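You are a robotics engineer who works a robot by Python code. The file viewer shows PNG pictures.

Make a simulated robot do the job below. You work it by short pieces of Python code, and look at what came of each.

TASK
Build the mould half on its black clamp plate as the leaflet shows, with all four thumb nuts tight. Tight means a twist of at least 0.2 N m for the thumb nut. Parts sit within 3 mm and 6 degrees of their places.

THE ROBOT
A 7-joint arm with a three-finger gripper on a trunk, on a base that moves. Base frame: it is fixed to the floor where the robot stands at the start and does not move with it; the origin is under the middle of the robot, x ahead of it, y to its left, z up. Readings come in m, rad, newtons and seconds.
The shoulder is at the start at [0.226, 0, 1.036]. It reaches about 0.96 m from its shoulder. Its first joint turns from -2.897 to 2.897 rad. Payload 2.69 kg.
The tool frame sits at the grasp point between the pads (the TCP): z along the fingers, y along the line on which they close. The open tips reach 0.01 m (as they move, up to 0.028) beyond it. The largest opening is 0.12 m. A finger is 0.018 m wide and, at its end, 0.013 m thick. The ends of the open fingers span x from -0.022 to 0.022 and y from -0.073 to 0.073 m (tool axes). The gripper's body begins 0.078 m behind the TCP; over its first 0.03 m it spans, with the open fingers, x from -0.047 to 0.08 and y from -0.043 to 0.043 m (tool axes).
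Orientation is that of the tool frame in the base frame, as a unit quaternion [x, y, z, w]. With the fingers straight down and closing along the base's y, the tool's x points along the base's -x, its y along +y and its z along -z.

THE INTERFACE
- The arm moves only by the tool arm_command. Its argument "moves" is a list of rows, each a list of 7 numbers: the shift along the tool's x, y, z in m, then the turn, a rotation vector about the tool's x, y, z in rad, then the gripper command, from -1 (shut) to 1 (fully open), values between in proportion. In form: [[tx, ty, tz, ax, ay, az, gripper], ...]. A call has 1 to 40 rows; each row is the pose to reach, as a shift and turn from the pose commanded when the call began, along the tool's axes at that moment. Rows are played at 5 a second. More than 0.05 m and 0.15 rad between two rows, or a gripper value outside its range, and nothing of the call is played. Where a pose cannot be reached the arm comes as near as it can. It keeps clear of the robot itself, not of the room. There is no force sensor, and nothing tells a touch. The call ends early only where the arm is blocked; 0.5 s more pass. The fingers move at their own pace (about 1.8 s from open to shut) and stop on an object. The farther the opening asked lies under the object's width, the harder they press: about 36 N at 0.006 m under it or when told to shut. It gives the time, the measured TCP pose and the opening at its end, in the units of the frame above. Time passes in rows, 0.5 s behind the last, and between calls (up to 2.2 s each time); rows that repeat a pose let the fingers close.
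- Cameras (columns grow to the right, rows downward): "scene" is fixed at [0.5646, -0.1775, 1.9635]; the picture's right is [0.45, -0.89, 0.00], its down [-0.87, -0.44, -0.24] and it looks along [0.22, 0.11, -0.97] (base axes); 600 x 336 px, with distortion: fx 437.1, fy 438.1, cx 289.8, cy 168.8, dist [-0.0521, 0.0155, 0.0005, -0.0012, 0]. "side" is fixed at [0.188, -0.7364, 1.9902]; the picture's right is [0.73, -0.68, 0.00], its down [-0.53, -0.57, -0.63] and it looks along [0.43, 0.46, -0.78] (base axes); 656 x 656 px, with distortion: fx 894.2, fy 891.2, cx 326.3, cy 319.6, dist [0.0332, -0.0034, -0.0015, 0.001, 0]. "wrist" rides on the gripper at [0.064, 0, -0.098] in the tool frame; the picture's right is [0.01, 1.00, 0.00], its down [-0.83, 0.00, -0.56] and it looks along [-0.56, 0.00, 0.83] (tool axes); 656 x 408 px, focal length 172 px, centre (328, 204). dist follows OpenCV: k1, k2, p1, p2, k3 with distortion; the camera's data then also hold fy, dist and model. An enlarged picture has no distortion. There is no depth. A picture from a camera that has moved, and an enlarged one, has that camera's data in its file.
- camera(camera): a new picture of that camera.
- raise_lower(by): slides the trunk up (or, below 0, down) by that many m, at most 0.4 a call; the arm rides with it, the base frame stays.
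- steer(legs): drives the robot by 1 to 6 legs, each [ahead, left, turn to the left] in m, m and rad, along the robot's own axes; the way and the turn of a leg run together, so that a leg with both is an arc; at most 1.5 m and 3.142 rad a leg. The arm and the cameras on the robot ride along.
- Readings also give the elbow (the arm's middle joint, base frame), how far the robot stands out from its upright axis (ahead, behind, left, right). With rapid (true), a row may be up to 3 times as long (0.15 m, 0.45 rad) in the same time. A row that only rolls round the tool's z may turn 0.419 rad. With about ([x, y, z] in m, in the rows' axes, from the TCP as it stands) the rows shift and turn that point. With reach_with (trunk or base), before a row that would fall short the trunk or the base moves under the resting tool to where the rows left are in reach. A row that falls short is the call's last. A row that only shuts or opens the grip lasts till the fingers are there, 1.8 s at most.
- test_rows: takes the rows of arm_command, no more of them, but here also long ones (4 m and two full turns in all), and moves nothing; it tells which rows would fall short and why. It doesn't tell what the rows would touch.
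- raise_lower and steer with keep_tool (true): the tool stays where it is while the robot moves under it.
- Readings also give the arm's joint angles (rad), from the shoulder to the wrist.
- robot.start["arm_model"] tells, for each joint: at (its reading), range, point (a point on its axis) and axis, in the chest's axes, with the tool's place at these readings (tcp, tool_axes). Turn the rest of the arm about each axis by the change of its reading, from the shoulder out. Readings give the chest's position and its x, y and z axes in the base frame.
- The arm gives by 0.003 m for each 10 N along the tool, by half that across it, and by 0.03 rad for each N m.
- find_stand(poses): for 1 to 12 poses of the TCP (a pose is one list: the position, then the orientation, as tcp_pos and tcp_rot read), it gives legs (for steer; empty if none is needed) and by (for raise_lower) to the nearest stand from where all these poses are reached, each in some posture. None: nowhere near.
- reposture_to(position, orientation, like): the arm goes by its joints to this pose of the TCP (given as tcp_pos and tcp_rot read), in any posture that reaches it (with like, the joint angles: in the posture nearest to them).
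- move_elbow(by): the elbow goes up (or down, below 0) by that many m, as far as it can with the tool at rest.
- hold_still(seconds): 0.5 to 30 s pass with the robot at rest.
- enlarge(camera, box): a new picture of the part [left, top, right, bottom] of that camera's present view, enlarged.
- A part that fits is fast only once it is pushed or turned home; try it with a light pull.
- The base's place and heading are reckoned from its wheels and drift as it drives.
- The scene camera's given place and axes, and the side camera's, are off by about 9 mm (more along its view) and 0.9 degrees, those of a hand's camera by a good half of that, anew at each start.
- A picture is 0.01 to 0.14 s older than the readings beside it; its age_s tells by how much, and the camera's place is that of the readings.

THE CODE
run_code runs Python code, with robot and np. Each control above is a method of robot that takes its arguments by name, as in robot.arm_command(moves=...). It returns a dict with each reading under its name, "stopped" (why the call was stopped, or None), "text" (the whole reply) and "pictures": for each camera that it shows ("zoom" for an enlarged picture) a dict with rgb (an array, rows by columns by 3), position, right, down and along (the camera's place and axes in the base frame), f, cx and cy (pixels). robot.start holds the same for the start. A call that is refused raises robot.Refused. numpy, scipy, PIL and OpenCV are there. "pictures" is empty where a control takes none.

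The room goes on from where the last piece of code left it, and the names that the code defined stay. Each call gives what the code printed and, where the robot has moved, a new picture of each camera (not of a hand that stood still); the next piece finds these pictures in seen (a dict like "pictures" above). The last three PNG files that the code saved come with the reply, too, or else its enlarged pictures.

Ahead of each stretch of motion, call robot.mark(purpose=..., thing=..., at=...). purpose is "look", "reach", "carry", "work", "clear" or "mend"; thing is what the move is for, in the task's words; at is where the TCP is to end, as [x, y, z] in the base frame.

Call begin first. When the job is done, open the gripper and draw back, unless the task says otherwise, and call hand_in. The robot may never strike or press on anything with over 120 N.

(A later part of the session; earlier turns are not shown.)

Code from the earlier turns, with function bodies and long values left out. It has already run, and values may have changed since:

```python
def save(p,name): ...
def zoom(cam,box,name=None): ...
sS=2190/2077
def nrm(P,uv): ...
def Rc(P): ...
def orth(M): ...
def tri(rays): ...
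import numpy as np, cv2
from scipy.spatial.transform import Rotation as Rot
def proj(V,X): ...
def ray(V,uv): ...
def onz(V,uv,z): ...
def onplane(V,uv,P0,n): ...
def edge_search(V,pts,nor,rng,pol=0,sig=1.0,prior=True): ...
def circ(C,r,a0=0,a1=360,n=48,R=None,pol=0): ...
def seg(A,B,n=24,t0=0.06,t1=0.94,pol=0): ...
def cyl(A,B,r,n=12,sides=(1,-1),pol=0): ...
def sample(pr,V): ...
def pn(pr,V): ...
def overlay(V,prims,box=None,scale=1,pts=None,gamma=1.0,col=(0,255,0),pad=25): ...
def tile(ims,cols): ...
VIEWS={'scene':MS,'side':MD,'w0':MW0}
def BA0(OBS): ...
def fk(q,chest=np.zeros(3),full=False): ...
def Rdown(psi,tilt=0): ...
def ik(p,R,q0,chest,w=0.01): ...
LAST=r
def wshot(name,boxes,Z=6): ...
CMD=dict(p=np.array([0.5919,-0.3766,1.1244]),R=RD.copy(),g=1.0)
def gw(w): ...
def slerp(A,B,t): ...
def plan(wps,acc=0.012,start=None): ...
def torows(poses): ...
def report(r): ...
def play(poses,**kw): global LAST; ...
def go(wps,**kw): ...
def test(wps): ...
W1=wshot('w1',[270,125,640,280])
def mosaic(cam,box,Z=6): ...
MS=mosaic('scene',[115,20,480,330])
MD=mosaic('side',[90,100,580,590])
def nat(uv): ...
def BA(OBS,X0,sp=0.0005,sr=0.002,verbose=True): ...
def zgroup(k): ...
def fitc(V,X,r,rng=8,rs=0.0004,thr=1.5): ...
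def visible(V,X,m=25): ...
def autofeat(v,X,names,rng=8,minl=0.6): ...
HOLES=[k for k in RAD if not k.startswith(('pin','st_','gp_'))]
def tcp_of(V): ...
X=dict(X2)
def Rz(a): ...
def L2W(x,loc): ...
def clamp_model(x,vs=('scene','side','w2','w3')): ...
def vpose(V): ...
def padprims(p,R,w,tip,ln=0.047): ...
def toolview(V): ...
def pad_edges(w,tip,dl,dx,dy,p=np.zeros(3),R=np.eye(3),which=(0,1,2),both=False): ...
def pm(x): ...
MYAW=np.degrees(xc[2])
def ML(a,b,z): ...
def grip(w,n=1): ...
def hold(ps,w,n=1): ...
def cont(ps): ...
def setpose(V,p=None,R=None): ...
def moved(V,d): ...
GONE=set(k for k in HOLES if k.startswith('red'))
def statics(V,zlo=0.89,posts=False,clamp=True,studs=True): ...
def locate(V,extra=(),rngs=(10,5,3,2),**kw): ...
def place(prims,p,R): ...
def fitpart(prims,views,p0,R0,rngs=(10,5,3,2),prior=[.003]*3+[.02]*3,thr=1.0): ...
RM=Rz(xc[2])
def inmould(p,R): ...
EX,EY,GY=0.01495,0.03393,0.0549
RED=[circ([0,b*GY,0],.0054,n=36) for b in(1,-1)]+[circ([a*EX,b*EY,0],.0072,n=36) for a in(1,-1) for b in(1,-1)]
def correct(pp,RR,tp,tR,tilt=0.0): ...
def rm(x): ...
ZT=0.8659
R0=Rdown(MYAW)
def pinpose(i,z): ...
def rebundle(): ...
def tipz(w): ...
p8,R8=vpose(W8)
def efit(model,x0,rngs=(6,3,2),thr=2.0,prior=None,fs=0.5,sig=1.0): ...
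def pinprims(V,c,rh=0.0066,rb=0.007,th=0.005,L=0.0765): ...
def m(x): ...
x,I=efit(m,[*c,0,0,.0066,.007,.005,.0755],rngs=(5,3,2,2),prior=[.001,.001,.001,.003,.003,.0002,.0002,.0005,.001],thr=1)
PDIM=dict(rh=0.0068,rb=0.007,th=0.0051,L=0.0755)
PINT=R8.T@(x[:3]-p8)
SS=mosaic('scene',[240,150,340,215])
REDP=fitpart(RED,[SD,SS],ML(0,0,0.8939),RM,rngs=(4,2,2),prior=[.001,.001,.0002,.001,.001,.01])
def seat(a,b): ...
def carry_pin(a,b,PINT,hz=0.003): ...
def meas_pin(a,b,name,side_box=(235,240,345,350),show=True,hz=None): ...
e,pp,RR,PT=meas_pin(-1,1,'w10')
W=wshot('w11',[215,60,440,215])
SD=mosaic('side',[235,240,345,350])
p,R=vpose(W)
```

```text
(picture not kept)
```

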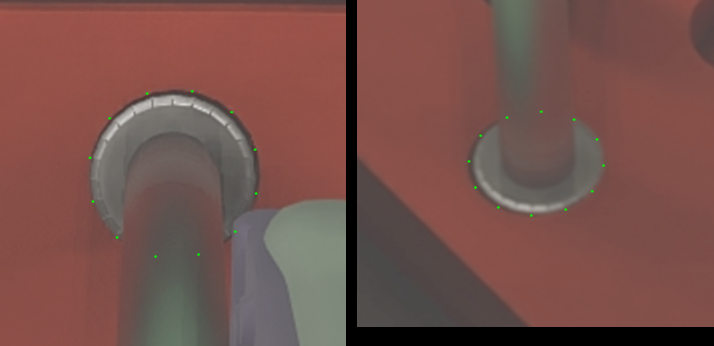

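```python
def fetch_pin(i):
    p=CMD['p'].copy()
    robot.mark(purpose='clear',thing='ejector pin',at=[p[0],p[1],1.02])
    ps=[(p+[0,0,0.0003],CMD['R'],gw(0.024))]*2
    g=pinpose(i,0.952)+[0.0012,-0.0008,0]
    ps+=plan([dict(p=[p[0],p[1],1.03],v=0.03,blend=0.022),dict(p=[g[0],g[1],1.03],R=R0,w=0.028,blend=0.04),dict(p=g+[0,0,0.02],v=0.03,blend=0),dict(p=g,w=0.02,v=0.01)],start=cont(ps))
    robot.mark(purpose='reach',thing='ejector pin %d'%i,at=[*g])
    play(hold(ps,0.0,2))
    assert 0.005<LAST['width']<0.0095,LAST['width']
def carry_pin(a,b,PINT,hz=0.003):
    tgt=seat(a,b)+[0.001,0.0004,0.0051+hz]-R0@PINT
    robot.mark(purpose='carry',thing='ejector pin',at=[*(tgt-[0,0,0.0051+hz])])
    p=CMD['p']
    go([dict(p=p+[0,0,0.014],v=0.008,blend=0),dict(p=[p[0],p[1],1.075],v=0.035,blend=0.025),dict(p=[tgt[0],tgt[1],1.075],R=R0,blend=0.012),dict(p=tgt+[0,0,0.015],v=0.03,blend=0),dict(p=tgt,v=0.008)])
PINT=np.array([6.2,.55,78.4])/1000
fetch_pin(2); carry_pin(1,1,PINT)
e,pp,RR,PT=meas_pin(1,1,'w12')
```

```text
t=35.0 cmd=[ 0.9016 -0.3242  0.952 ] err_mm=[ 0.7 -0.9  0.3] rot_mrad=[ 2. -0.  1.] w=0.0078 q=[-0.07  1.88  1.59  1.22 -1.87 -1.66 -1.11] chestz=1.0368 stop=None
t=39.2 cmd=[ 0.7873 -0.0215  0.9803] err_mm=[-0.8  0.7 -0.4] rot_mrad=[ 2. -0.  1.] w=0.0078 q=[-1.02  1.87  1.25  2.02 -1.98 -1.71 -1.02] chestz=1.0352 stop=None
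locate: vs reading [ 0.5 -1.4  1.1  0.4  0.2  1.2] vs cmd [-0.9 -0.6  1. ] [2.1 0.7 3.2] rms 0.39 n 283 inl 0.56 sd [0.03 0.03 0.03 0.28 0.34 0.15]
part: d [-1.52  0.3  -0.26  7.78  4.98 -0.  ] rms 0.44 n 192 inl 0.79 sd [0.02 0.01 0.05 0.49 0.6  0.  ]
head bottom - seat (mm) [-1.52  0.3   3.73] lean [ 7.8  5.  -0. ] in tool [ 7.73  0.77 78.66]
at 39 s; pictures: scene, wrist, side, blank.png, a.png
```

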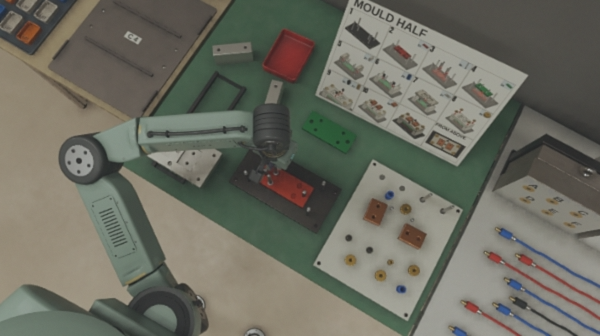

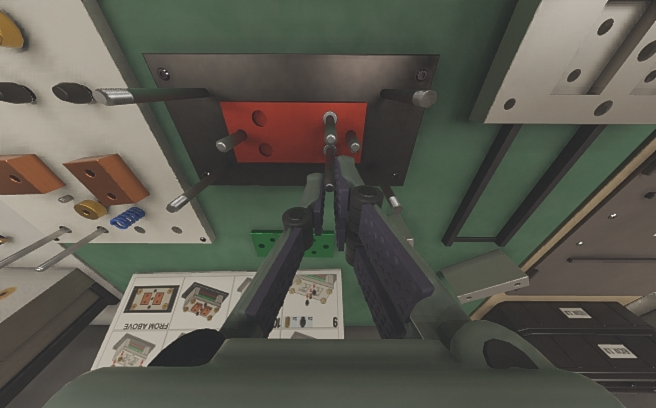

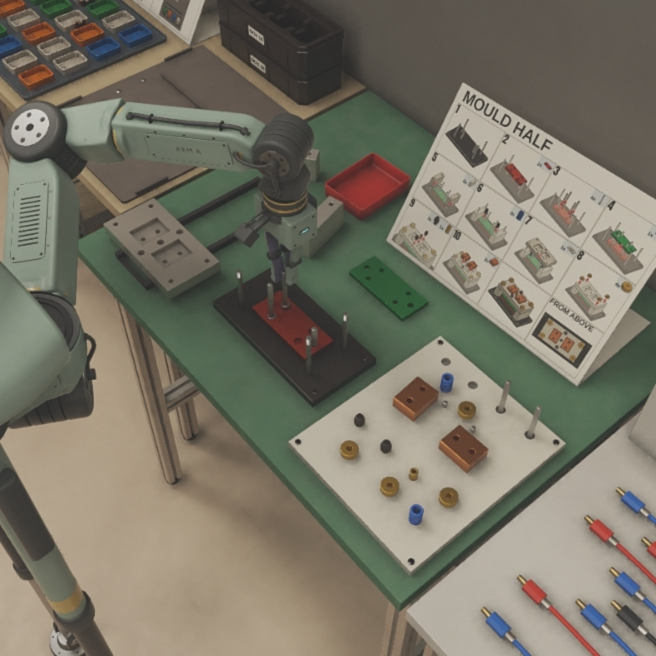

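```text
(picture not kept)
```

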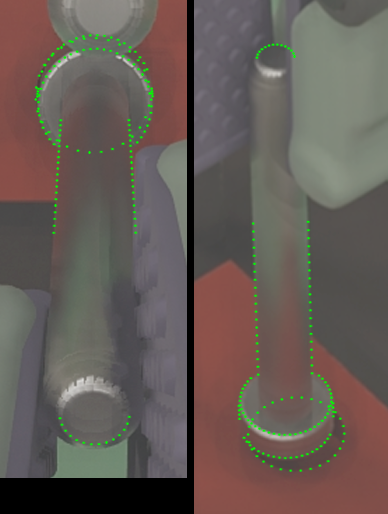

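```python
def head_err(a,b,PT,name):
    W=wshot(name,[215,60,440,215]); locate(W,extra=place(RED,*REDP),rngs=(8,4,2,2)); p,R=vpose(W)
    e=p+R@(PT+[0,0,0.0051])-seat(a,b); print('head bottom - seat',(e*1000).round(2)); return e,W
def seat_pin(a,b,e,PT,name):
    go([dict(p=CMD['p']-e*[0.85,1,1]+[0,0,0.001],v=0.002)])
    e,W=head_err(a,b,PT,name+'a')
    assert np.hypot(*e[:2])<0.0007
    p=CMD['p']-e*[0.8,0.8,0]
    go([dict(p=p+[0,0,-0.0005],v=0.001,blend=0),dict(p=p+[0,0,-e[2]-0.0056],v=0.002)])
    e,W=head_err(a,b,PT,name+'b'); SD=mosaic('side',[235,240,345,350])
    save(tile([overlay(V,[circ(seat(a,b),.0072,n=12)],scale=s,pad=35,gamma=.7) for V,s in ((W,1.6),(SD,2))],2),'a.png')
seat_pin(1,1,e,PT,'w13')
```

```text
t=40.0 cmd=[ 0.7886 -0.0218  0.9776] err_mm=[-0.2 -1.2  0.5] rot_mrad=[ 2. -0.  1.] w=0.0078 q=[-1.02  1.86  1.26  2.02 -1.97 -1.71 -1.02] chestz=1.0351 stop=None
locate: vs reading [ 0.1 -0.7  0.   0.3 -0.5  1.6] vs cmd [-0.5 -0.5  0.7] [ 2.3 -0.1  3.3] rms 0.39 n 291 inl 0.58 sd [0.02 0.03 0.03 0.27 0.32 0.15]
head bottom - seat [0.26 0.09 0.72]
t=41.1 cmd=[ 0.7884 -0.0219  0.9713] err_mm=[-2.   0.4  0.4] rot_mrad=[ 2. -0.  1.] w=0.0078 q=[-1.02  1.86  1.27  2.03 -1.96 -1.7  -1.02] chestz=1.0352 stop=None
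locate: vs reading [ 0.8 -0.9  0.6  0.9  0.9  1.5] vs cmd [-0.3 -0.4  1.7] [ 2.5 -0.2  3.3] rms 0.39 n 281 inl 0.56 sd [0.02 0.03 0.03 0.27 0.33 0.15]
head bottom - seat [ 0.25  0.13 -4.59]
at 41 s; pictures: scene, wrist, side, blank.png, a.png
```

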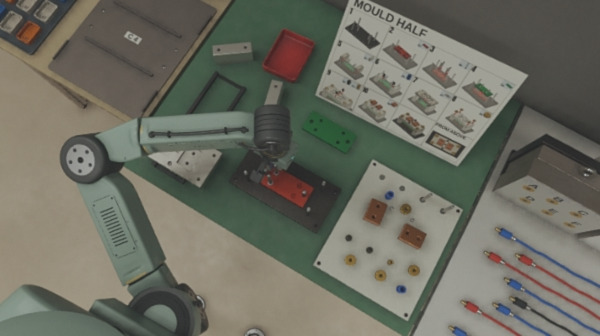

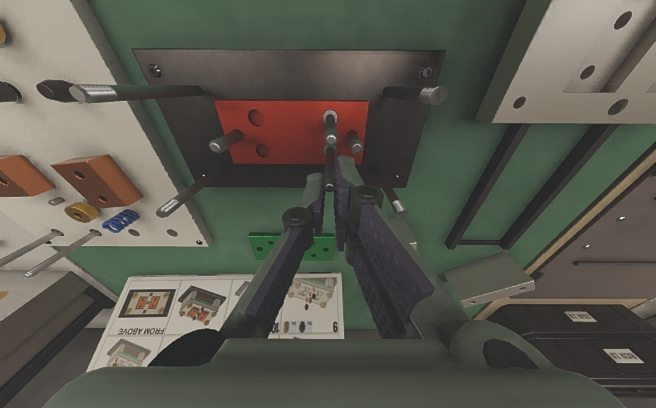

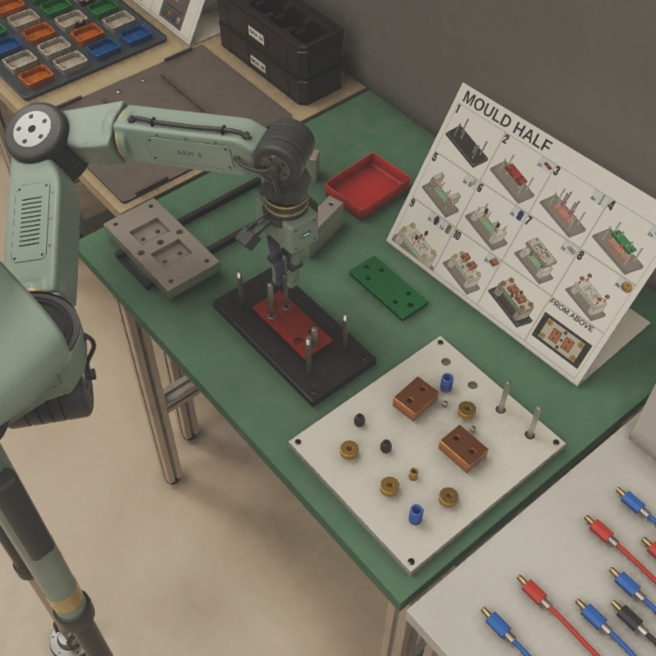

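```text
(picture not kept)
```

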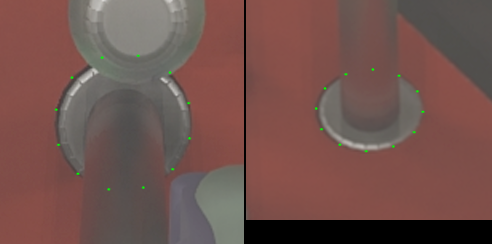

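```python
def fetch_pin(i):
    p=CMD['p'].copy()
    robot.mark(purpose='clear',thing='ejector pin',at=[p[0],p[1],1.02])
    ps=[(p+[0,0,0.0006],CMD['R'],gw(0.024))]*2
    g=pinpose(i,0.952)+[0.0002,-0.0002,0]
    ps+=plan([dict(p=[p[0],p[1],1.03],v=0.03,blend=0.022),dict(p=[g[0],g[1],1.03],R=R0,w=0.028,blend=0.04),dict(p=g+[0,0,0.02],v=0.03,blend=0),dict(p=g,w=0.02,v=0.01)],start=cont(ps))
    robot.mark(purpose='reach',thing='ejector pin %d'%i,at=[*g])
    play(hold(ps,0.0,2))
    assert 0.005<LAST['width']<0.0095,LAST['width']
PINT=np.array([6.6,.6,78.6])/1000
fetch_pin(3); carry_pin(-1,-1,PINT)
e,pp,RR,PT=meas_pin(-1,-1,'w14',side_box=(250,260,360,370))
```

```text
t=46.6 cmd=[ 0.8974 -0.3814  0.952 ] err_mm=[ 0.   0.3 -1. ] rot_mrad=[2. 2. 1.] w=0.0078 q=[ 0.09  1.87  1.63  1.06 -1.86 -1.67 -1.11] chestz=1.0356 stop=None
t=50.8 cmd=[ 0.7541 -0.0877  0.9805] err_mm=[-0.9 -0.  -1.2] rot_mrad=[ 2. -0.  1.] w=0.0078 q=[-0.89  1.85  1.22  2.1  -1.99 -1.72 -1.24] chestz=1.0353 stop=None
locate: vs reading [ 0.4 -0.3 -0.3 -0.9 -0.3  2.2] vs cmd [-0.2  0.5 -1.1] [ 0.7 -1.   4.2] rms 0.36 n 239 inl 0.52 sd [0.03 0.04 0.03 0.36 0.39 0.21]
part: d [ 0.71 -0.79  0.46 -8.72 -5.24  0.  ] rms 0.42 n 182 inl 0.75 sd [0.02 0.01 0.06 0.5  0.5  0.  ]
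head bottom - seat (mm) [1.65 0.11 2.33] lean [-8.7 -5.2  0. ] in tool [ 5.85 -0.15 78.14]
at 51 s; pictures: scene, wrist, side, blank.png, a.png
```

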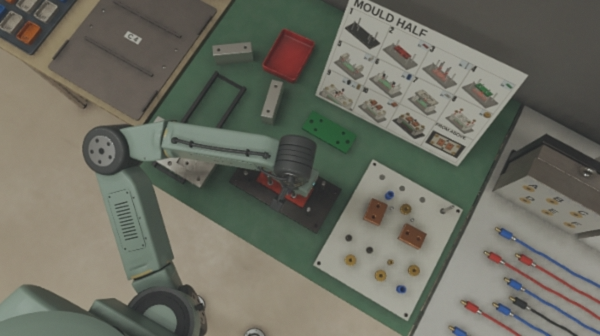

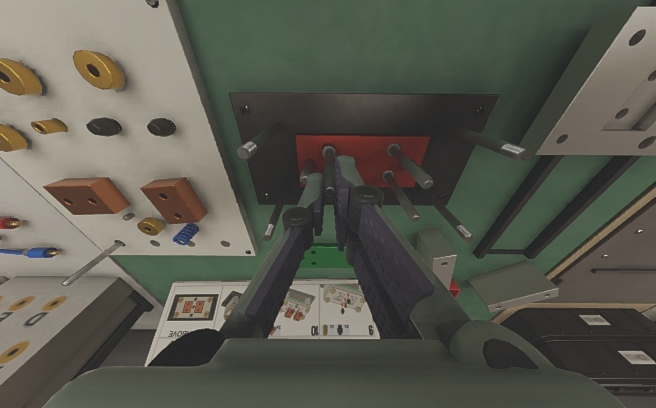

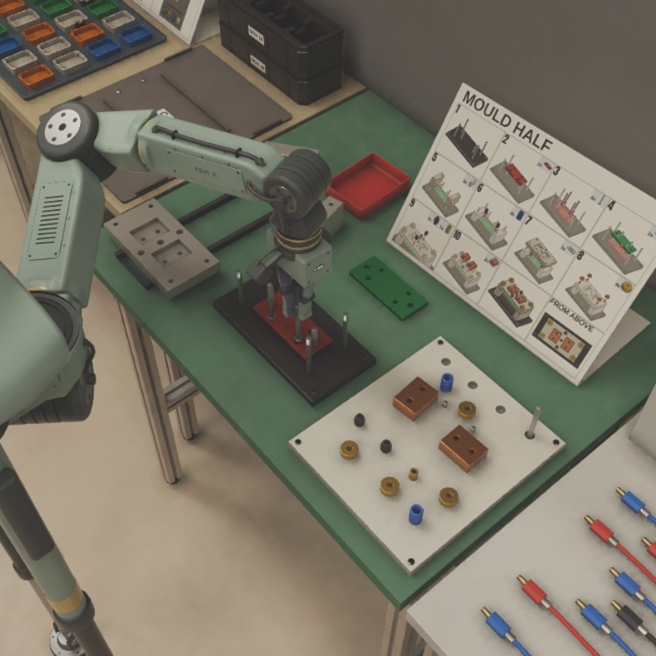

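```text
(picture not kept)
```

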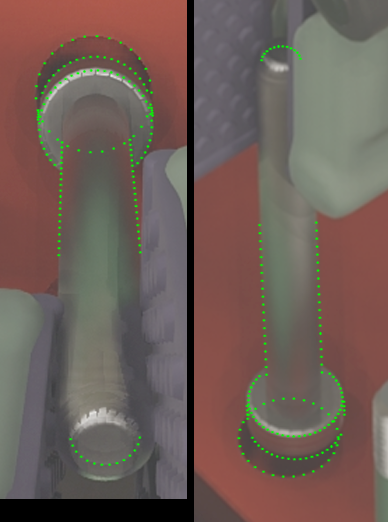

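```python
def seat_pin(a,b,e,PT,name,box=(250,260,360,370)):
    go([dict(p=CMD['p']-e*[0.95,1,1]+[0,0,0.0012],v=0.002)])
    e,W=head_err(a,b,PT,name+'a')
    assert np.hypot(*e[:2])<0.0008
    p=CMD['p']-e*[0.9,0.9,0]
    go([dict(p=p+[0,0,-0.0005],v=0.001,blend=0),dict(p=p+[0,0,-e[2]-0.0054],v=0.002)])
    e,W=head_err(a,b,PT,name+'b'); SD=mosaic('side',list(box))
    save(tile([overlay(V,[circ(seat(a,b),.0072,n=12)],scale=s,pad=35,gamma=.7) for V,s in ((W,1.6),(SD,2))],2),'a.png')
seat_pin(-1,-1,e,PT,'w15')
```

```text
t=51.3 cmd=[ 0.7525 -0.0878  0.9794] err_mm=[-1.2  2.   0.8] rot_mrad=[ 2. -0.  1.] w=0.0078 q=[-0.89  1.85  1.22  2.11 -2.   -1.71 -1.24] chestz=1.0353 stop=None
locate: vs reading [ 0.5 -1.6 -0.9 -1.1 -0.8  2. ] vs cmd [-0.7  0.6 -0. ] [ 0.7 -1.4  3.5] rms 0.37 n 220 inl 0.47 sd [0.03 0.04 0.04 0.37 0.41 0.23]
head bottom - seat [-0.49  0.14  2.29]
t=52.7 cmd=[ 0.753  -0.0879  0.9717] err_mm=[-0.9 -0.3 -0.5] rot_mrad=[ 2. -0.  1.] w=0.0078 q=[-0.89  1.84  1.23  2.12 -1.98 -1.7  -1.25] chestz=1.0353 stop=None
locate: vs reading [ 0.1  0.  -0.  -0.4 -1.3  2.5] vs cmd [-0.8  0.1 -0.1] [ 1.2 -0.9  3.9] rms 0.39 n 224 inl 0.48 sd [0.03 0.04 0.03 0.35 0.4  0.23]
head bottom - seat [-0.15 -0.48 -5.5 ]
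at 53 s; pictures: scene, wrist, side, blank.png, a.png
```

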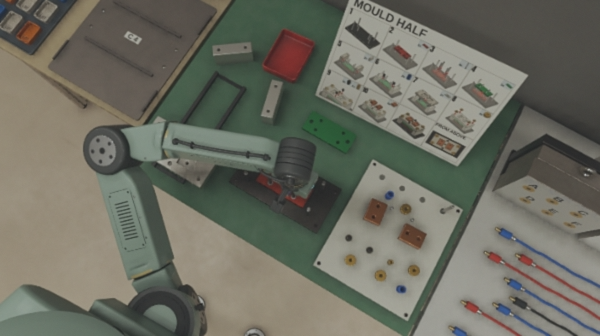

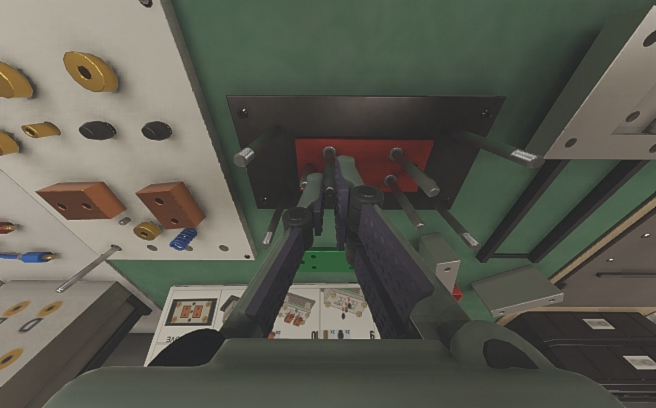

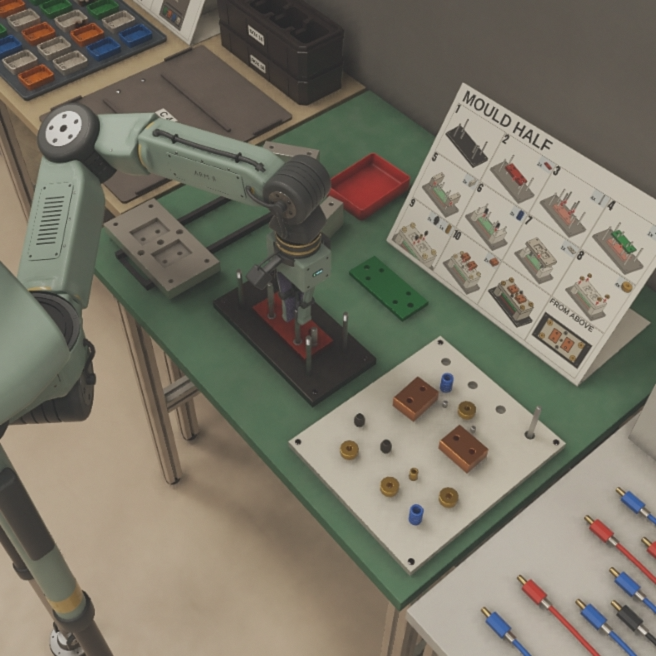

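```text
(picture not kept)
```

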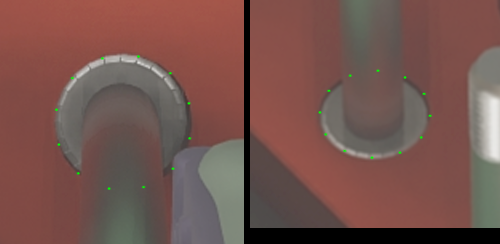

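```python
PINT=np.array([6.4,.4,78.4])/1000
fetch_pin(4); carry_pin(1,-1,PINT+[-.0004,0,0])
e,pp,RR,PT=meas_pin(1,-1,'w16',side_box=(255,255,365,365))
```

```text
t=58.4 cmd=[ 0.8942 -0.4392  0.952 ] err_mm=[-1.2  1.1  1. ] rot_mrad=[0. 2. 1.] w=0.0078 q=[ 0.3   1.84  1.64  0.8  -1.81 -1.71 -1.06] chestz=1.0349 stop=None
t=62.9 cmd=[ 0.7834 -0.0891  0.9803] err_mm=[0.1 0.8 0.4] rot_mrad=[0. 2. 1.] w=0.0078 q=[-0.85  1.87  1.26  2.   -1.97 -1.72 -1.18] chestz=1.0356 stop=None
locate: vs reading [-0.2 -0.9  0.2 -0.3 -0.9  1.3] vs cmd [-0.3  0.9  0.5] [-1.   1.5  2.4] rms 0.37 n 230 inl 0.46 sd [0.03 0.03 0.03 0.32 0.38 0.18]
part: d [  0.23  -0.62   0.18 -11.01   3.71  -0.  ] rms 0.43 n 191 inl 0.78 sd [0.02 0.01 0.06 0.4  0.54 0.  ]
head bottom - seat (mm) [0.4  0.54 3.73] lean [-11.    3.7  -0. ] in tool [ 6.14 -0.21 78.22]
at 63 s; pictures: scene, wrist, side, blank.png, a.png
```

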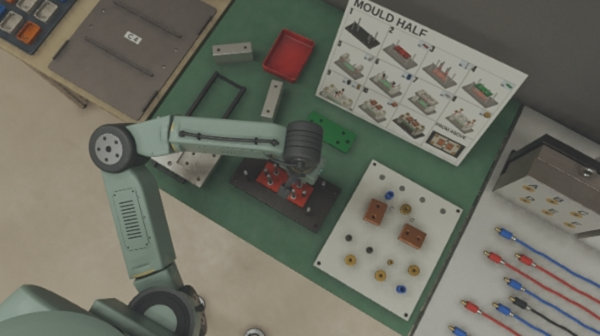

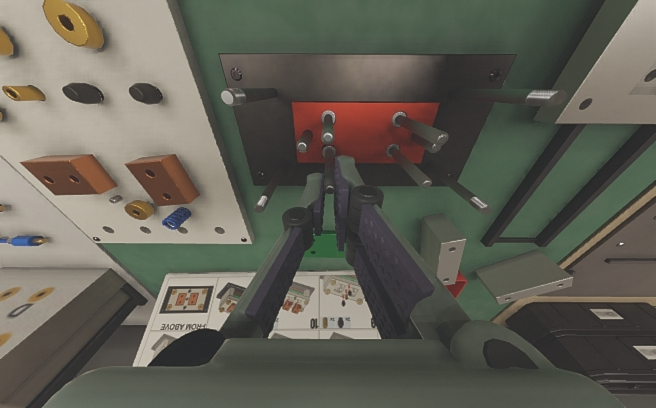

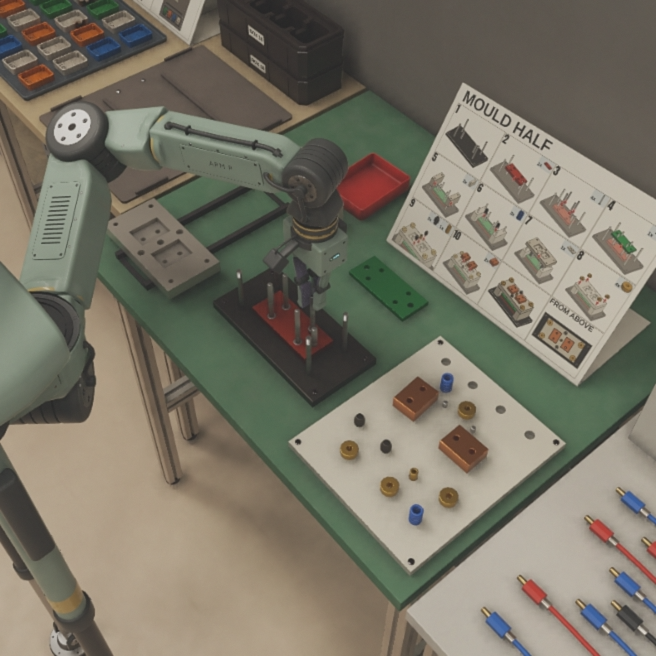

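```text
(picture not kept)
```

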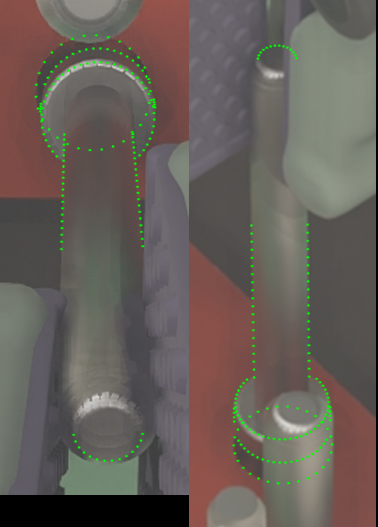

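```python
seat_pin(1,-1,e,PT,'w17',box=(255,255,365,365))
```

```text
t=63.6 cmd=[ 0.783  -0.0896  0.9778] err_mm=[-1.  -0.3  0.8] rot_mrad=[0. 2. 1.] w=0.0078 q=[-0.85  1.86  1.26  2.01 -1.97 -1.71 -1.18] chestz=1.0356 stop=None
locate: vs reading [ 0.3 -0.7 -0.5 -0.4 -1.2  0.7] vs cmd [-0.5 -0.3  0.7] [0.4 1.1 2.2] rms 0.37 n 234 inl 0.46 sd [0.03 0.03 0.03 0.32 0.35 0.17]
head bottom - seat [-0.17 -1.02  1.38]
Traceback (most recent call last):
  File "code45", line 1, in <module>
    seat_pin(1,-1,e,PT,'w17',box=(255,255,365,365))
    ~~~~~~~~^^^^^^^^^^^^^^^^^^^^^^^^^^^^^^^^^^^^^^^
  File "code43", line 4, in seat_pin
    assert np.hypot(*e[:2])<0.0008
           ^^^^^^^^^^^^^^^^^^^^^^^
AssertionError
at 64 s; pictures: scene, wrist, side, blank.png
```

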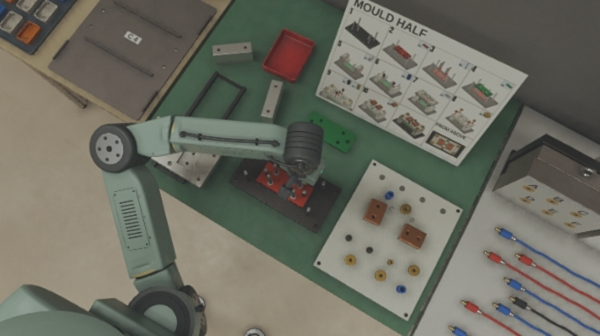

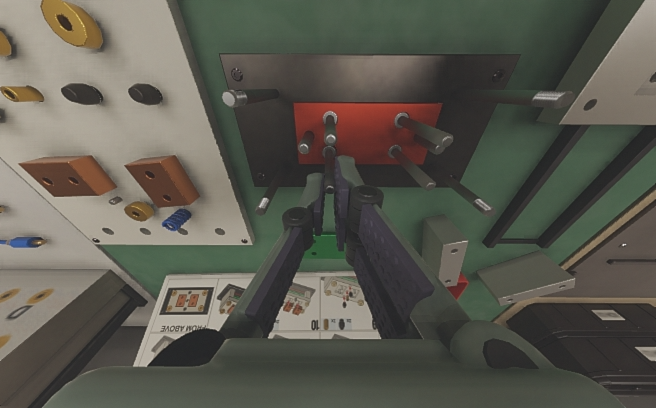

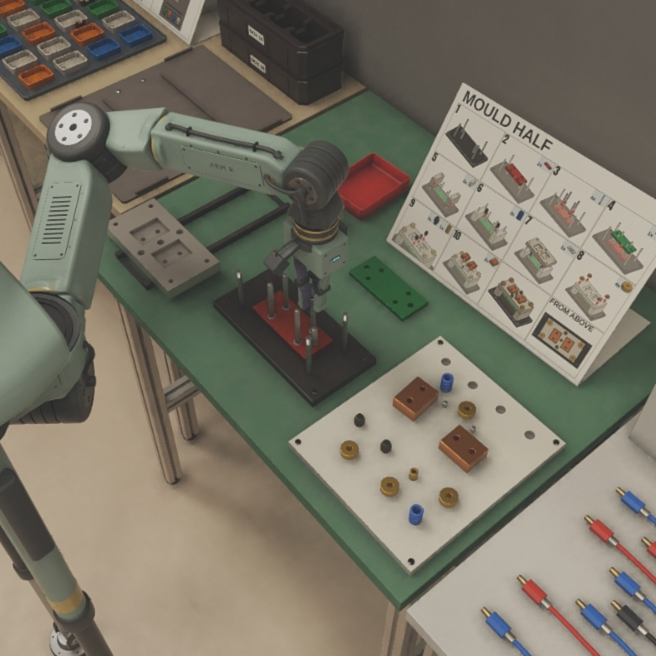

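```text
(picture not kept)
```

```python
r=robot.camera(camera='wrist'); print(r['text'][:300], list(r.keys()))
e,W=head_err(1,-1,PT,'w17c')
```

```text
taken ['stopped', 'text', 'taken', 'pictures']
locate: vs reading [ 0.3 -0.7 -0.4 -0.3 -1.3  0.7] vs cmd [-0.5 -0.3  0.7] [0.4 1.  2.3] rms 0.38 n 227 inl 0.45 sd [0.03 0.03 0.03 0.32 0.35 0.18]
head bottom - seat [-0.17 -1.02  1.39]
at 64 s; pictures: blank.png
```

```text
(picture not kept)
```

```python
go([dict(p=CMD['p']+[0.00015,0.001,-0.0006],v=0.0008)])
e,W=head_err(1,-1,PT,'w17d')
if np.hypot(*e[:2])<0.0006:
    p=CMD['p']-e*[0.7,0.7,0]
    go([dict(p=p+[0,0,-0.0003],v=0.001,blend=0),dict(p=p+[0,0,-e[2]-0.0054],v=0.002)])
    e,W=head_err(1,-1,PT,'w17e')
    save(overlay(W,[circ(seat(1,-1),.0072,n=12)],scale=2,pad=35,gamma=.7),'a.png')
```

```text
t=64.4 cmd=[ 0.7831 -0.0886  0.9772] err_mm=[-2.  -0.4  0.2] rot_mrad=[-2.  0.  3.] w=0.0078 q=[-0.85  1.86  1.26  2.01 -1.97 -1.71 -1.18] chestz=1.0356 stop=None
locate: vs reading [ 0.6 -0.8 -0.1 -1.  -1.6  0.5] vs cmd [-1.2  0.4  0.3] [-2.9 -1.4  3.1] rms 0.39 n 222 inl 0.44 sd [0.03 0.03 0.03 0.32 0.36 0.19]
head bottom - seat [-0.43  0.37  0.33]
t=65.4 cmd=[ 0.7834 -0.0889  0.9715] err_mm=[-1.8  0.  -0.5] rot_mrad=[ 2.  2. -1.] w=0.0078 q=[-0.85  1.85  1.27  2.02 -1.96 -1.71 -1.18] chestz=1.0356 stop=None
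locate: vs reading [-0.  -0.2  0.7 -0.8 -0.9  2.4] vs cmd [-1.3  0.3  1.2] [-0.4  0.8  2.3] rms 0.37 n 229 inl 0.45 sd [0.02 0.03 0.03 0.31 0.35 0.18]
head bottom - seat [-0.42  0.27 -4.5 ]
at 65 s; pictures: scene, wrist, side, blank.png, a.png
```

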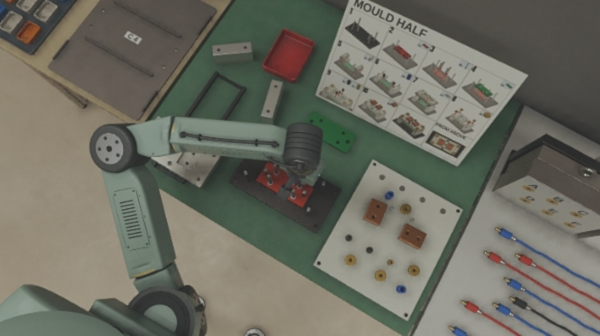

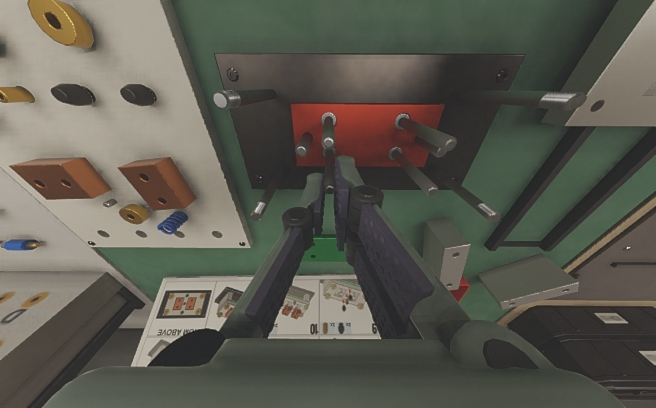

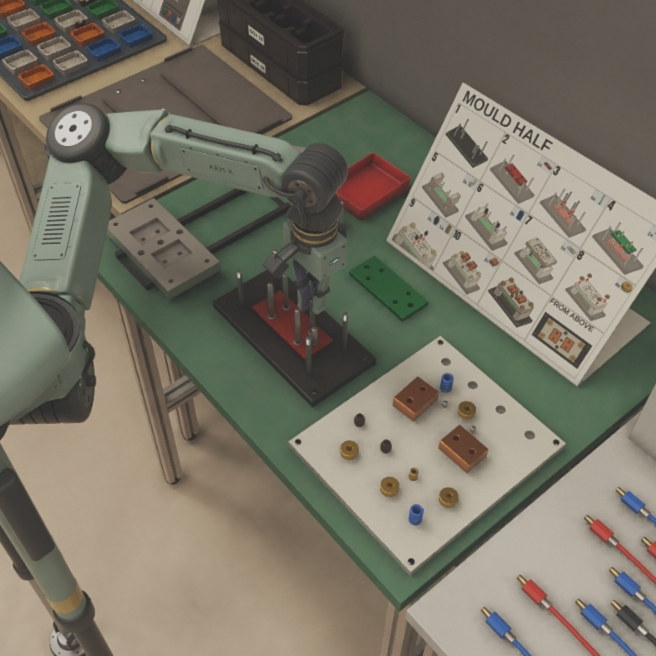

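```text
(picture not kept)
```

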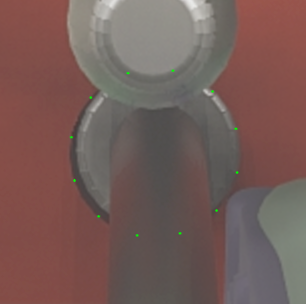

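```python
print(onz(MS,np.array([[1140,429],[1957,833]])*sS,ZT))
gc=(X['grn_gL']+X['grn_gR'])/2; d=X['grn_gL']-X['grn_gR']; gy=np.degrees(np.arctan2(-d[0],d[1])); print(gc,gy)
p=CMD['p'].copy()
robot.mark(purpose='clear',thing='ejector pin',at=[p[0],p[1],1.02])
ps=[(p+[0,0,0.0006],CMD['R'],gw(0.024))]*2
Rg=Rdown(gy-90)
ps+=plan([dict(p=[p[0],p[1],1.025],v=0.03,blend=0.018),dict(p=[gc[0]-0.01,gc[1],1.01],R=Rdown(gy-80),w=0.07,blend=0.05),dict(p=[gc[0]+0.0005,gc[1],0.925],R=Rg,w=0.078,v=0.03,blend=0),dict(p=[gc[0]+0.0005,gc[1],0.894],v=0.012)],start=cont(ps))
robot.mark(purpose='reach',thing='green plate',at=[gc[0],gc[1],0.8893])
play(ps)
W=wshot('w18',[215,50,440,260]); locate(W,studs=False,clamp=False); p_,R_=vpose(W); print('plate in tool',R_.T@(gc-p_)*1000)
SD=mosaic('side',[335,215,445,325]); save(overlay(SD,padprims(p_+R_@[0,.0004,0],R_,0.078,tipz(0.078),0.04),box=[0,0,660,660],gamma=.7),'a.png')
```

```text
[[ 1.0251 -0.0099  0.8659]
 [ 1.0182 -0.4301  0.8659]]
[ 0.947  -0.0899  0.8739] -3.7115426916143623
t=70.8 cmd=[ 0.9475 -0.0899  0.894 ] err_mm=[-1.   0.3  1.2] rot_mrad=[0. 3. 5.] w=0.0782 q=[-0.58  1.66  1.43  1.48 -1.65 -1.72  0.72] chestz=1.0374 stop=None
locate: vs reading [-0.   0.4 -0.3  0.1  0.1  2. ] vs cmd [-1.2 -0.4  0.7] [0.7 3.4 8.3] rms 0.38 n 144 inl 1.00 sd [0.02 0.01 0.04 0.61 0.84 0.22]
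plate in tool [ 0.3898  0.7625 20.8029]
at 71 s; pictures: scene, wrist, side, blank.png, a.png
```

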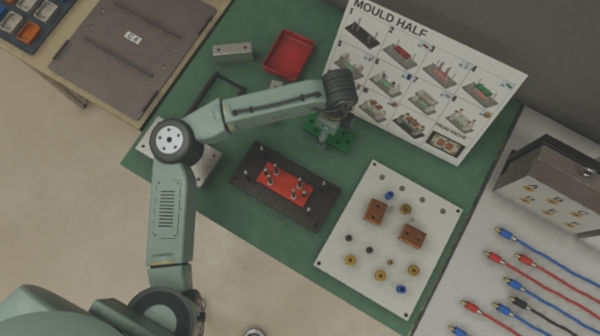

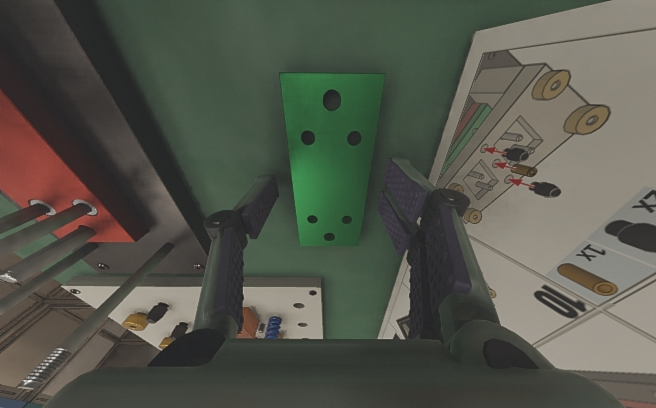

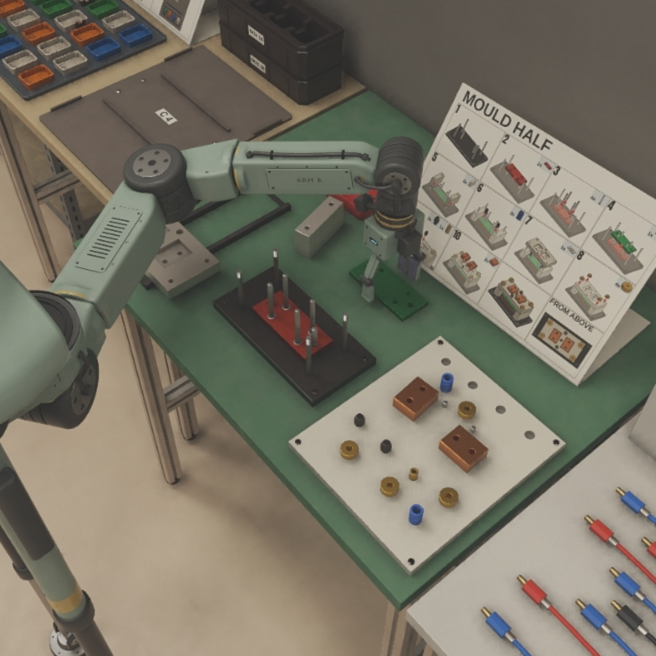

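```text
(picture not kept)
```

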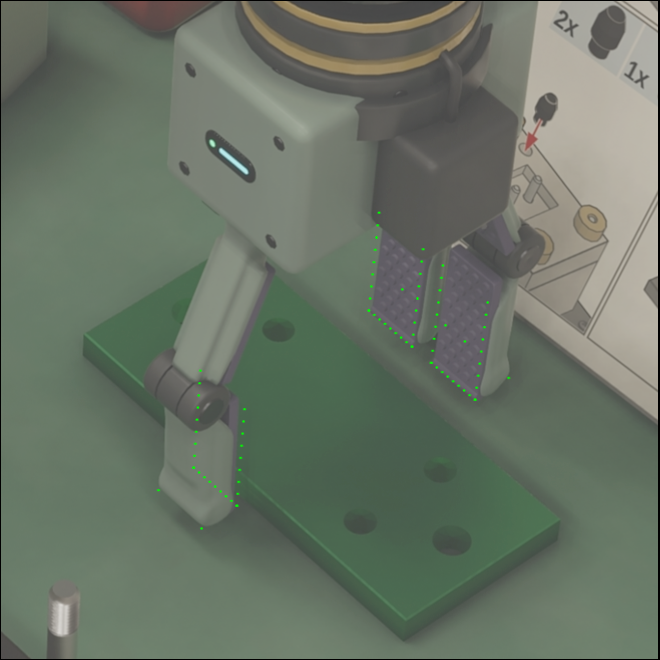

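```python
p=CMD['p']+[0.0003,0,-0.0052]
ps=plan([dict(p=p,R=Rdown(gy-90-0.3),w=0.068,v=0.003)]); play(hold(ps,0.048,2))
assert 0.054<LAST['width']<0.0595
for k in HOLES:
    if k.startswith('grn'): GONE.add(k)
robot.mark(purpose='carry',thing='green plate',at=[*ML(0,0,0.917)])
t=REDP[0]+[0.0005,0,0]
go([dict(p=[p[0],p[1],1.02],v=0.035,blend=0.03),dict(p=[t[0],t[1],1.02],R=Rdown(MYAW-90-0.3),blend=0.012),dict(p=[t[0],t[1],0.998],v=0.008)])
GRN=[circ([0,b*GY,0],.0054,n=36) for b in(1,-1)]+[circ([a*EX,b*EY,0],.0046,n=36) for a in(1,-1) for b in(1,-1)]
W=wshot('w19',[220,0,440,300]); SD=mosaic('side',[225,225,365,365])
pr=locate(W); p_,R_=vpose(W)
pp,RR=fitpart(GRN,[W,SD],p_+[0.0004,0,-0.0154],RM); print(inmould(pp,RR))
save(tile([overlay(W,pr+place(GRN,pp,RR),box=[200,250,1150,1600],scale=0.55,gamma=.7),overlay(SD,place(GRN,pp,RR),box=[0,0,840,840],scale=0.85,gamma=.7)],2),'a.png')
```

```text
t=72.3 cmd=[ 0.9478 -0.0899  0.8888] err_mm=[-1.1  1.3  1.9] rot_mrad=[-1.  4.  4.] w=0.0579 q=[-0.58  1.66  1.44  1.48 -1.65 -1.71  0.73] chestz=1.0374 stop=None
t=75.2 cmd=[ 0.7638 -0.0541  0.998 ] err_mm=[-1.5  1.9 -0.1] rot_mrad=[-4. -1.  4.] w=0.0579 q=[-0.96  1.84  1.17  2.06 -2.   -1.77  0.42] chestz=1.0364 stop=None
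locate: vs reading [ 0.2 -0.7  0.2  0.9 -1.   0.5] vs cmd [-1.2  1.   0.6] [-2.  -2.   3.3] rms 0.34 n 190 inl 0.47 sd [0.03 0.02 0.04 0.18 0.27 0.09]
part: d [-0.11 -0.64 -0.54 -1.64 -5.54 -1.54] rms 0.36 n 358 inl 0.83 sd [0.01 0.01 0.02 0.43 0.98 0.17]
(array([ -0.85,   0.72, 982.68]), array([-1.3, -5.6, -1.5]))
at 75 s; pictures: scene, wrist, side, blank.png, a.png
```

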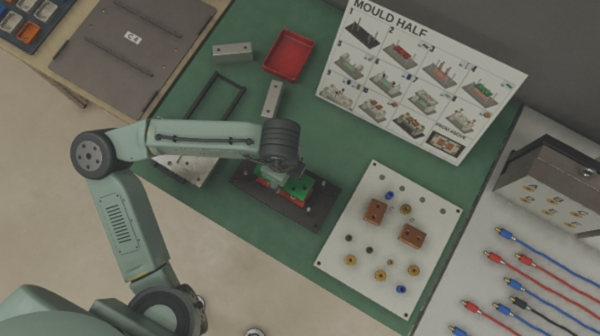

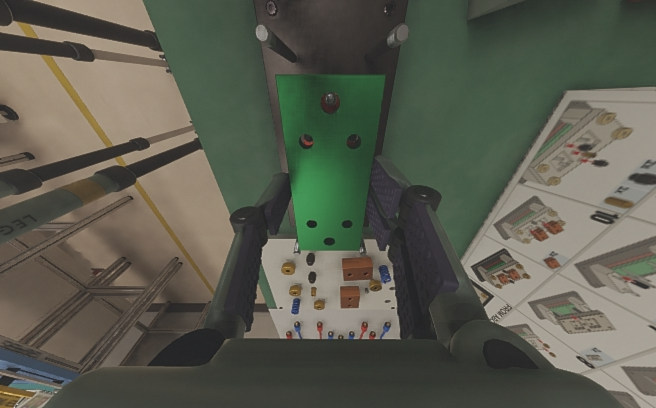

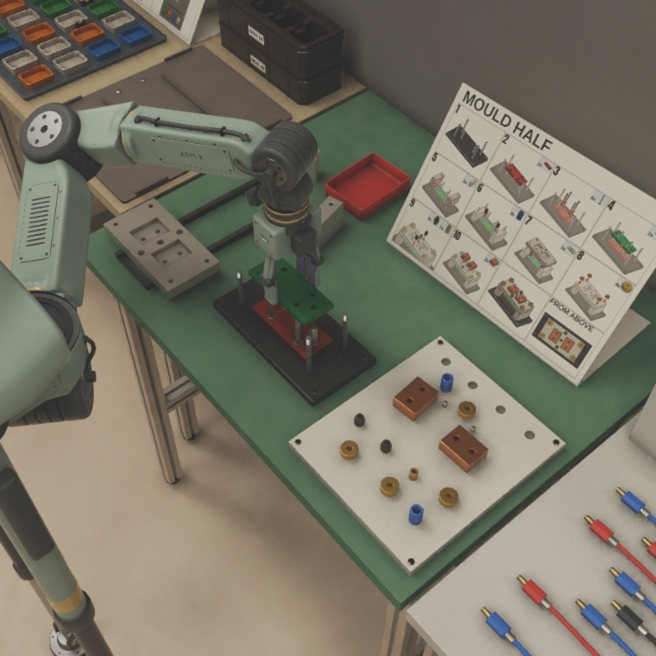

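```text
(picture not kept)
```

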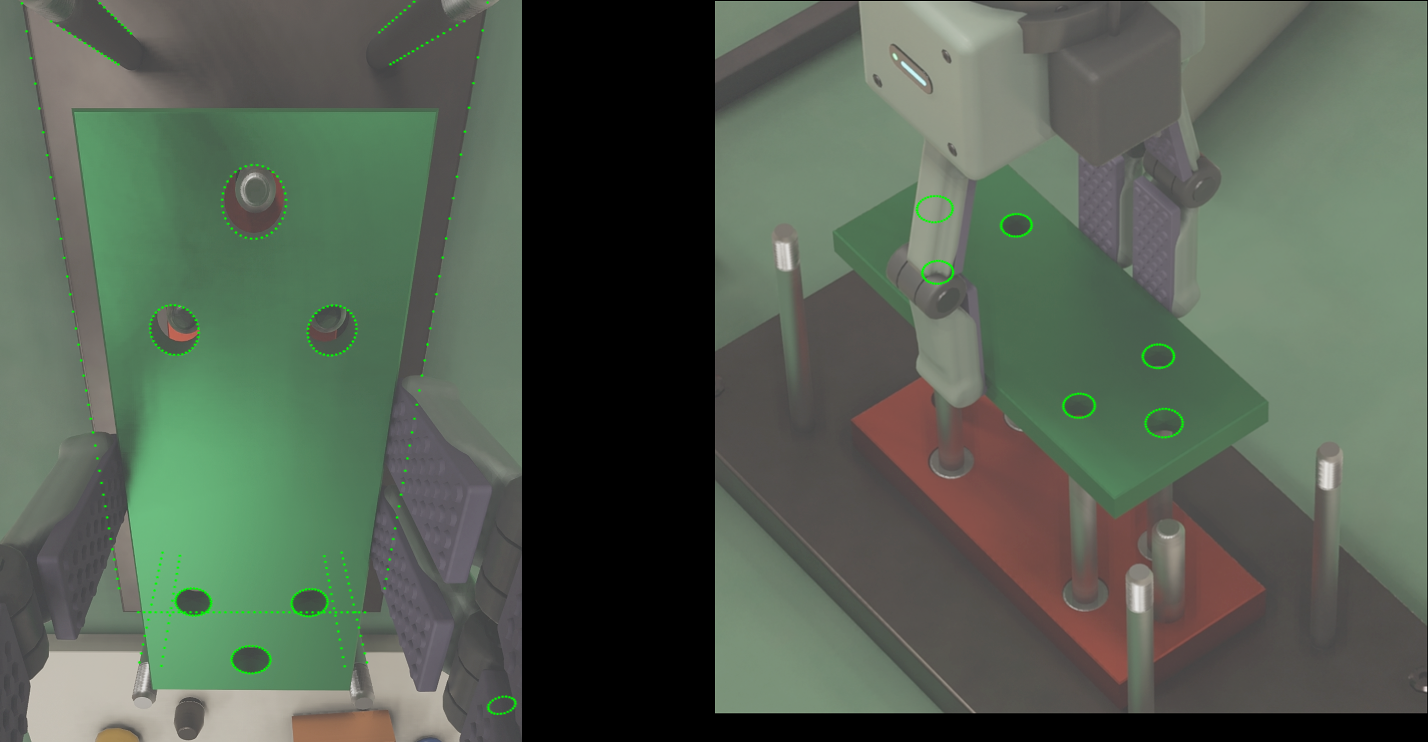

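```python
cp=CMD['p']+[0.0004,-0.0003,0]
def zerr(): return LAST['tcp_pos'][2]-CMD['p'][2]
go([dict(p=cp+[0,0,-0.002],v=0.003,blend=0),dict(p=cp+[0,0,-0.015],v=0.004)])
if zerr()<0.0025:
    go([dict(p=[cp[0],cp[1],0.962],v=0.012,blend=0),dict(p=[cp[0],cp[1],0.947],v=0.004)])
    if zerr()<0.0025:
        go([dict(p=[cp[0],cp[1],0.925],v=0.01,blend=0),dict(p=[cp[0],cp[1],0.9168],v=0.004)])
W=wshot('w20',[220,0,440,300]); SD=mosaic('side',[225,245,365,385])
pr=locate(W); p_,R_=vpose(W)
pp,RR=fitpart(GRN,[W,SD],p_+[0.0004,0,-0.0159],RM); print(inmould(pp,RR))
save(overlay(SD,[],box=[0,0,840,840],scale=0.75,gamma=.7),'a.png')
```

```text
t=76.6 cmd=[ 0.7642 -0.0544  0.983 ] err_mm=[-1.6 -0.5 -0.6] rot_mrad=[-4. -1.  4.] w=0.0579 q=[-0.96  1.83  1.2   2.08 -1.98 -1.74  0.42] chestz=1.0359 stop=None
t=78.3 cmd=[ 0.7642 -0.0544  0.947 ] err_mm=[-0.4  0.5 -0.1] rot_mrad=[-4. -1.  4.] w=0.0579 q=[-0.97  1.79  1.27  2.13 -1.92 -1.7   0.41] chestz=1.0334 stop=None
t=79.6 cmd=[ 0.7642 -0.0544  0.9168] err_mm=[-0.7  1.1  3.3] rot_mrad=[-3.  0.  4.] w=0.0579 q=[-0.97  1.75  1.32  2.16 -1.86 -1.67  0.4 ] chestz=1.0337 stop=None
locate: vs reading [ 0.  -0.3 -0.2  1.4 -1.3  0.2] vs cmd [-1.1  0.2  3.3] [-0.6 -0.4  3.7] rms 0.34 n 142 inl 0.49 sd [0.01 0.01 0.02 0.2  0.22 0.08]
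part: d [-0.13 -0.73 -0.45 -0.46 -4.52 -1.25] rms 0.43 n 214 inl 0.50 sd [0.01 0.01 0.03 0.7  1.63 0.23]
(array([ -0.35,  -0.48, 903.74]), array([-0.2, -4.5, -1.3]))
at 80 s; pictures: scene, wrist, side, blank.png, a.png
```

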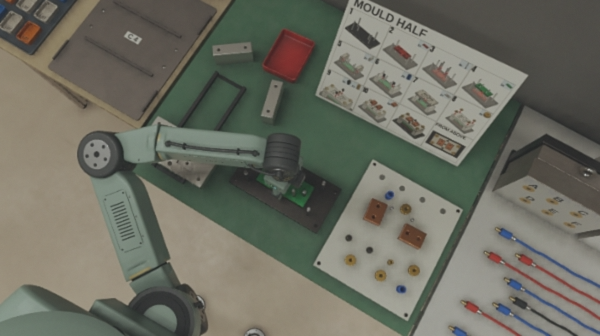

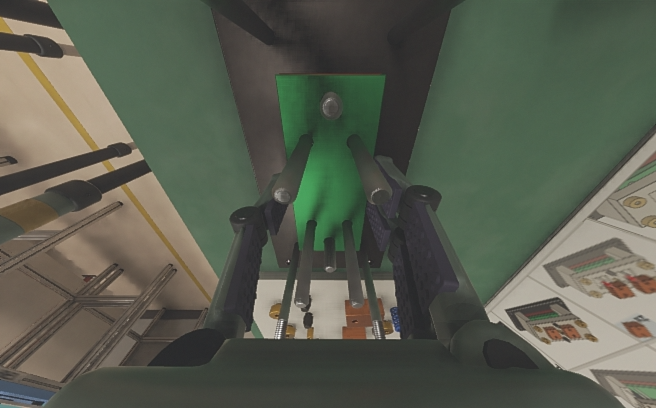

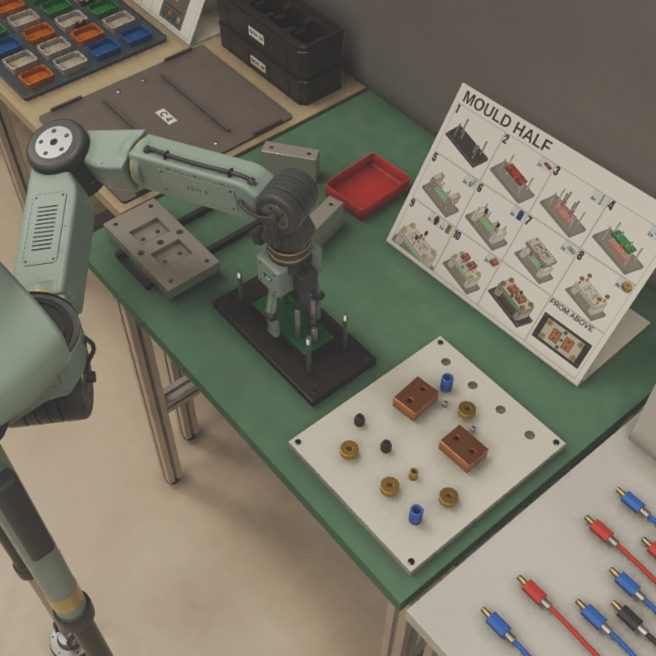

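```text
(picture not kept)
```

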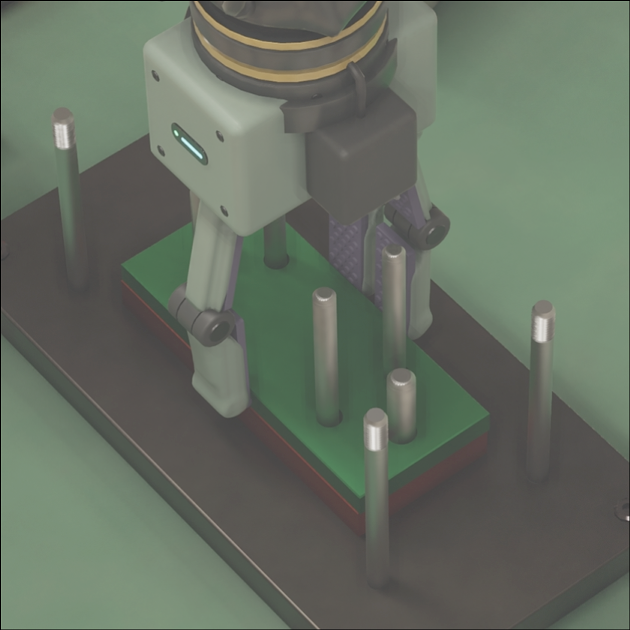

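```python
def boxprims(V,c,R,hw,hl,t):
    "visible edges of a box, origin at the top centre"
    out=[]; sg=((1,1),(1,-1),(-1,-1),(-1,1)); v=R.T@(V['p']-c)
    for i in range(4):
        a,b=sg[i],sg[(i+1)%4]; A=np.array([a[0]*hw,a[1]*hl,0]); B=np.array([b[0]*hw,b[1]*hl,0])
        out.append(seg(A,B)); n=(np.array(a)+np.array(b))/2
        if n@v[:2]>abs(n@[0.06,0.11]): out.append(seg(A-[0,0,t],B-[0,0,t]))
    return out
def fitbox(c,R,x0,views):
    m=lambda x:[(V,q) for V in views for q in place(boxprims(V,c,R,*x),c,R)]
    x,I=efit(m,x0,rngs=(7,4,2)); print((x*1000).round(2),round(I['inl'],2)); return x,m(x)
x,mg=fitbox(gc,Rz(np.radians(gy)),[.029,.068,.009],[MD,MS,VIEWS['w5'],VIEWS['w7']])
SP={}
for k in 'AB':
    c=(X['sp%s_h1'%k]+X['sp%s_h2'%k])/2; d=X['sp%s_h1'%k]-X['sp%s_h2'%k]; a=np.arctan2(d[1],d[0]); 
    if a>np.pi/2: a-=np.pi
    SP[k]=(c,a); print(k,c,np.degrees(a)); x,ms=fitbox(c,Rz(a),[.051,.015,.055],[MD,MS])
cc=X['cav_ctr']; d=X['cav_LF']+X['cav_LN']-X['cav_RF']-X['cav_RN']; ca=np.arctan2(-d[0],d[1]); print(cc,np.degrees(ca))
x,mc=fitbox(cc,Rz(ca),[.051,.101,.021],[MD,MS,W1])
save(tile([overlay(MD,[q for V,q in m if V is MD],scale=s,gamma=.7) for m,s in((mg,1),(ms,1.1),(mc,0.7))],3),'a.png')
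```

```text
[28.45 67.41 10.33] 0.75
A [1.0217 0.2405 0.9197] -57.05771483957408
[51.72 14.54 55.03] 0.77
B [0.9436 0.0773 0.9197] 12.090827476720586
[51.56 14.84 54.84] 0.89
[0.7143 0.228  0.8999] -3.1623199757833627
[ 51.7  100.52  21.82] 0.68
at 80 s; pictures: a.png
```

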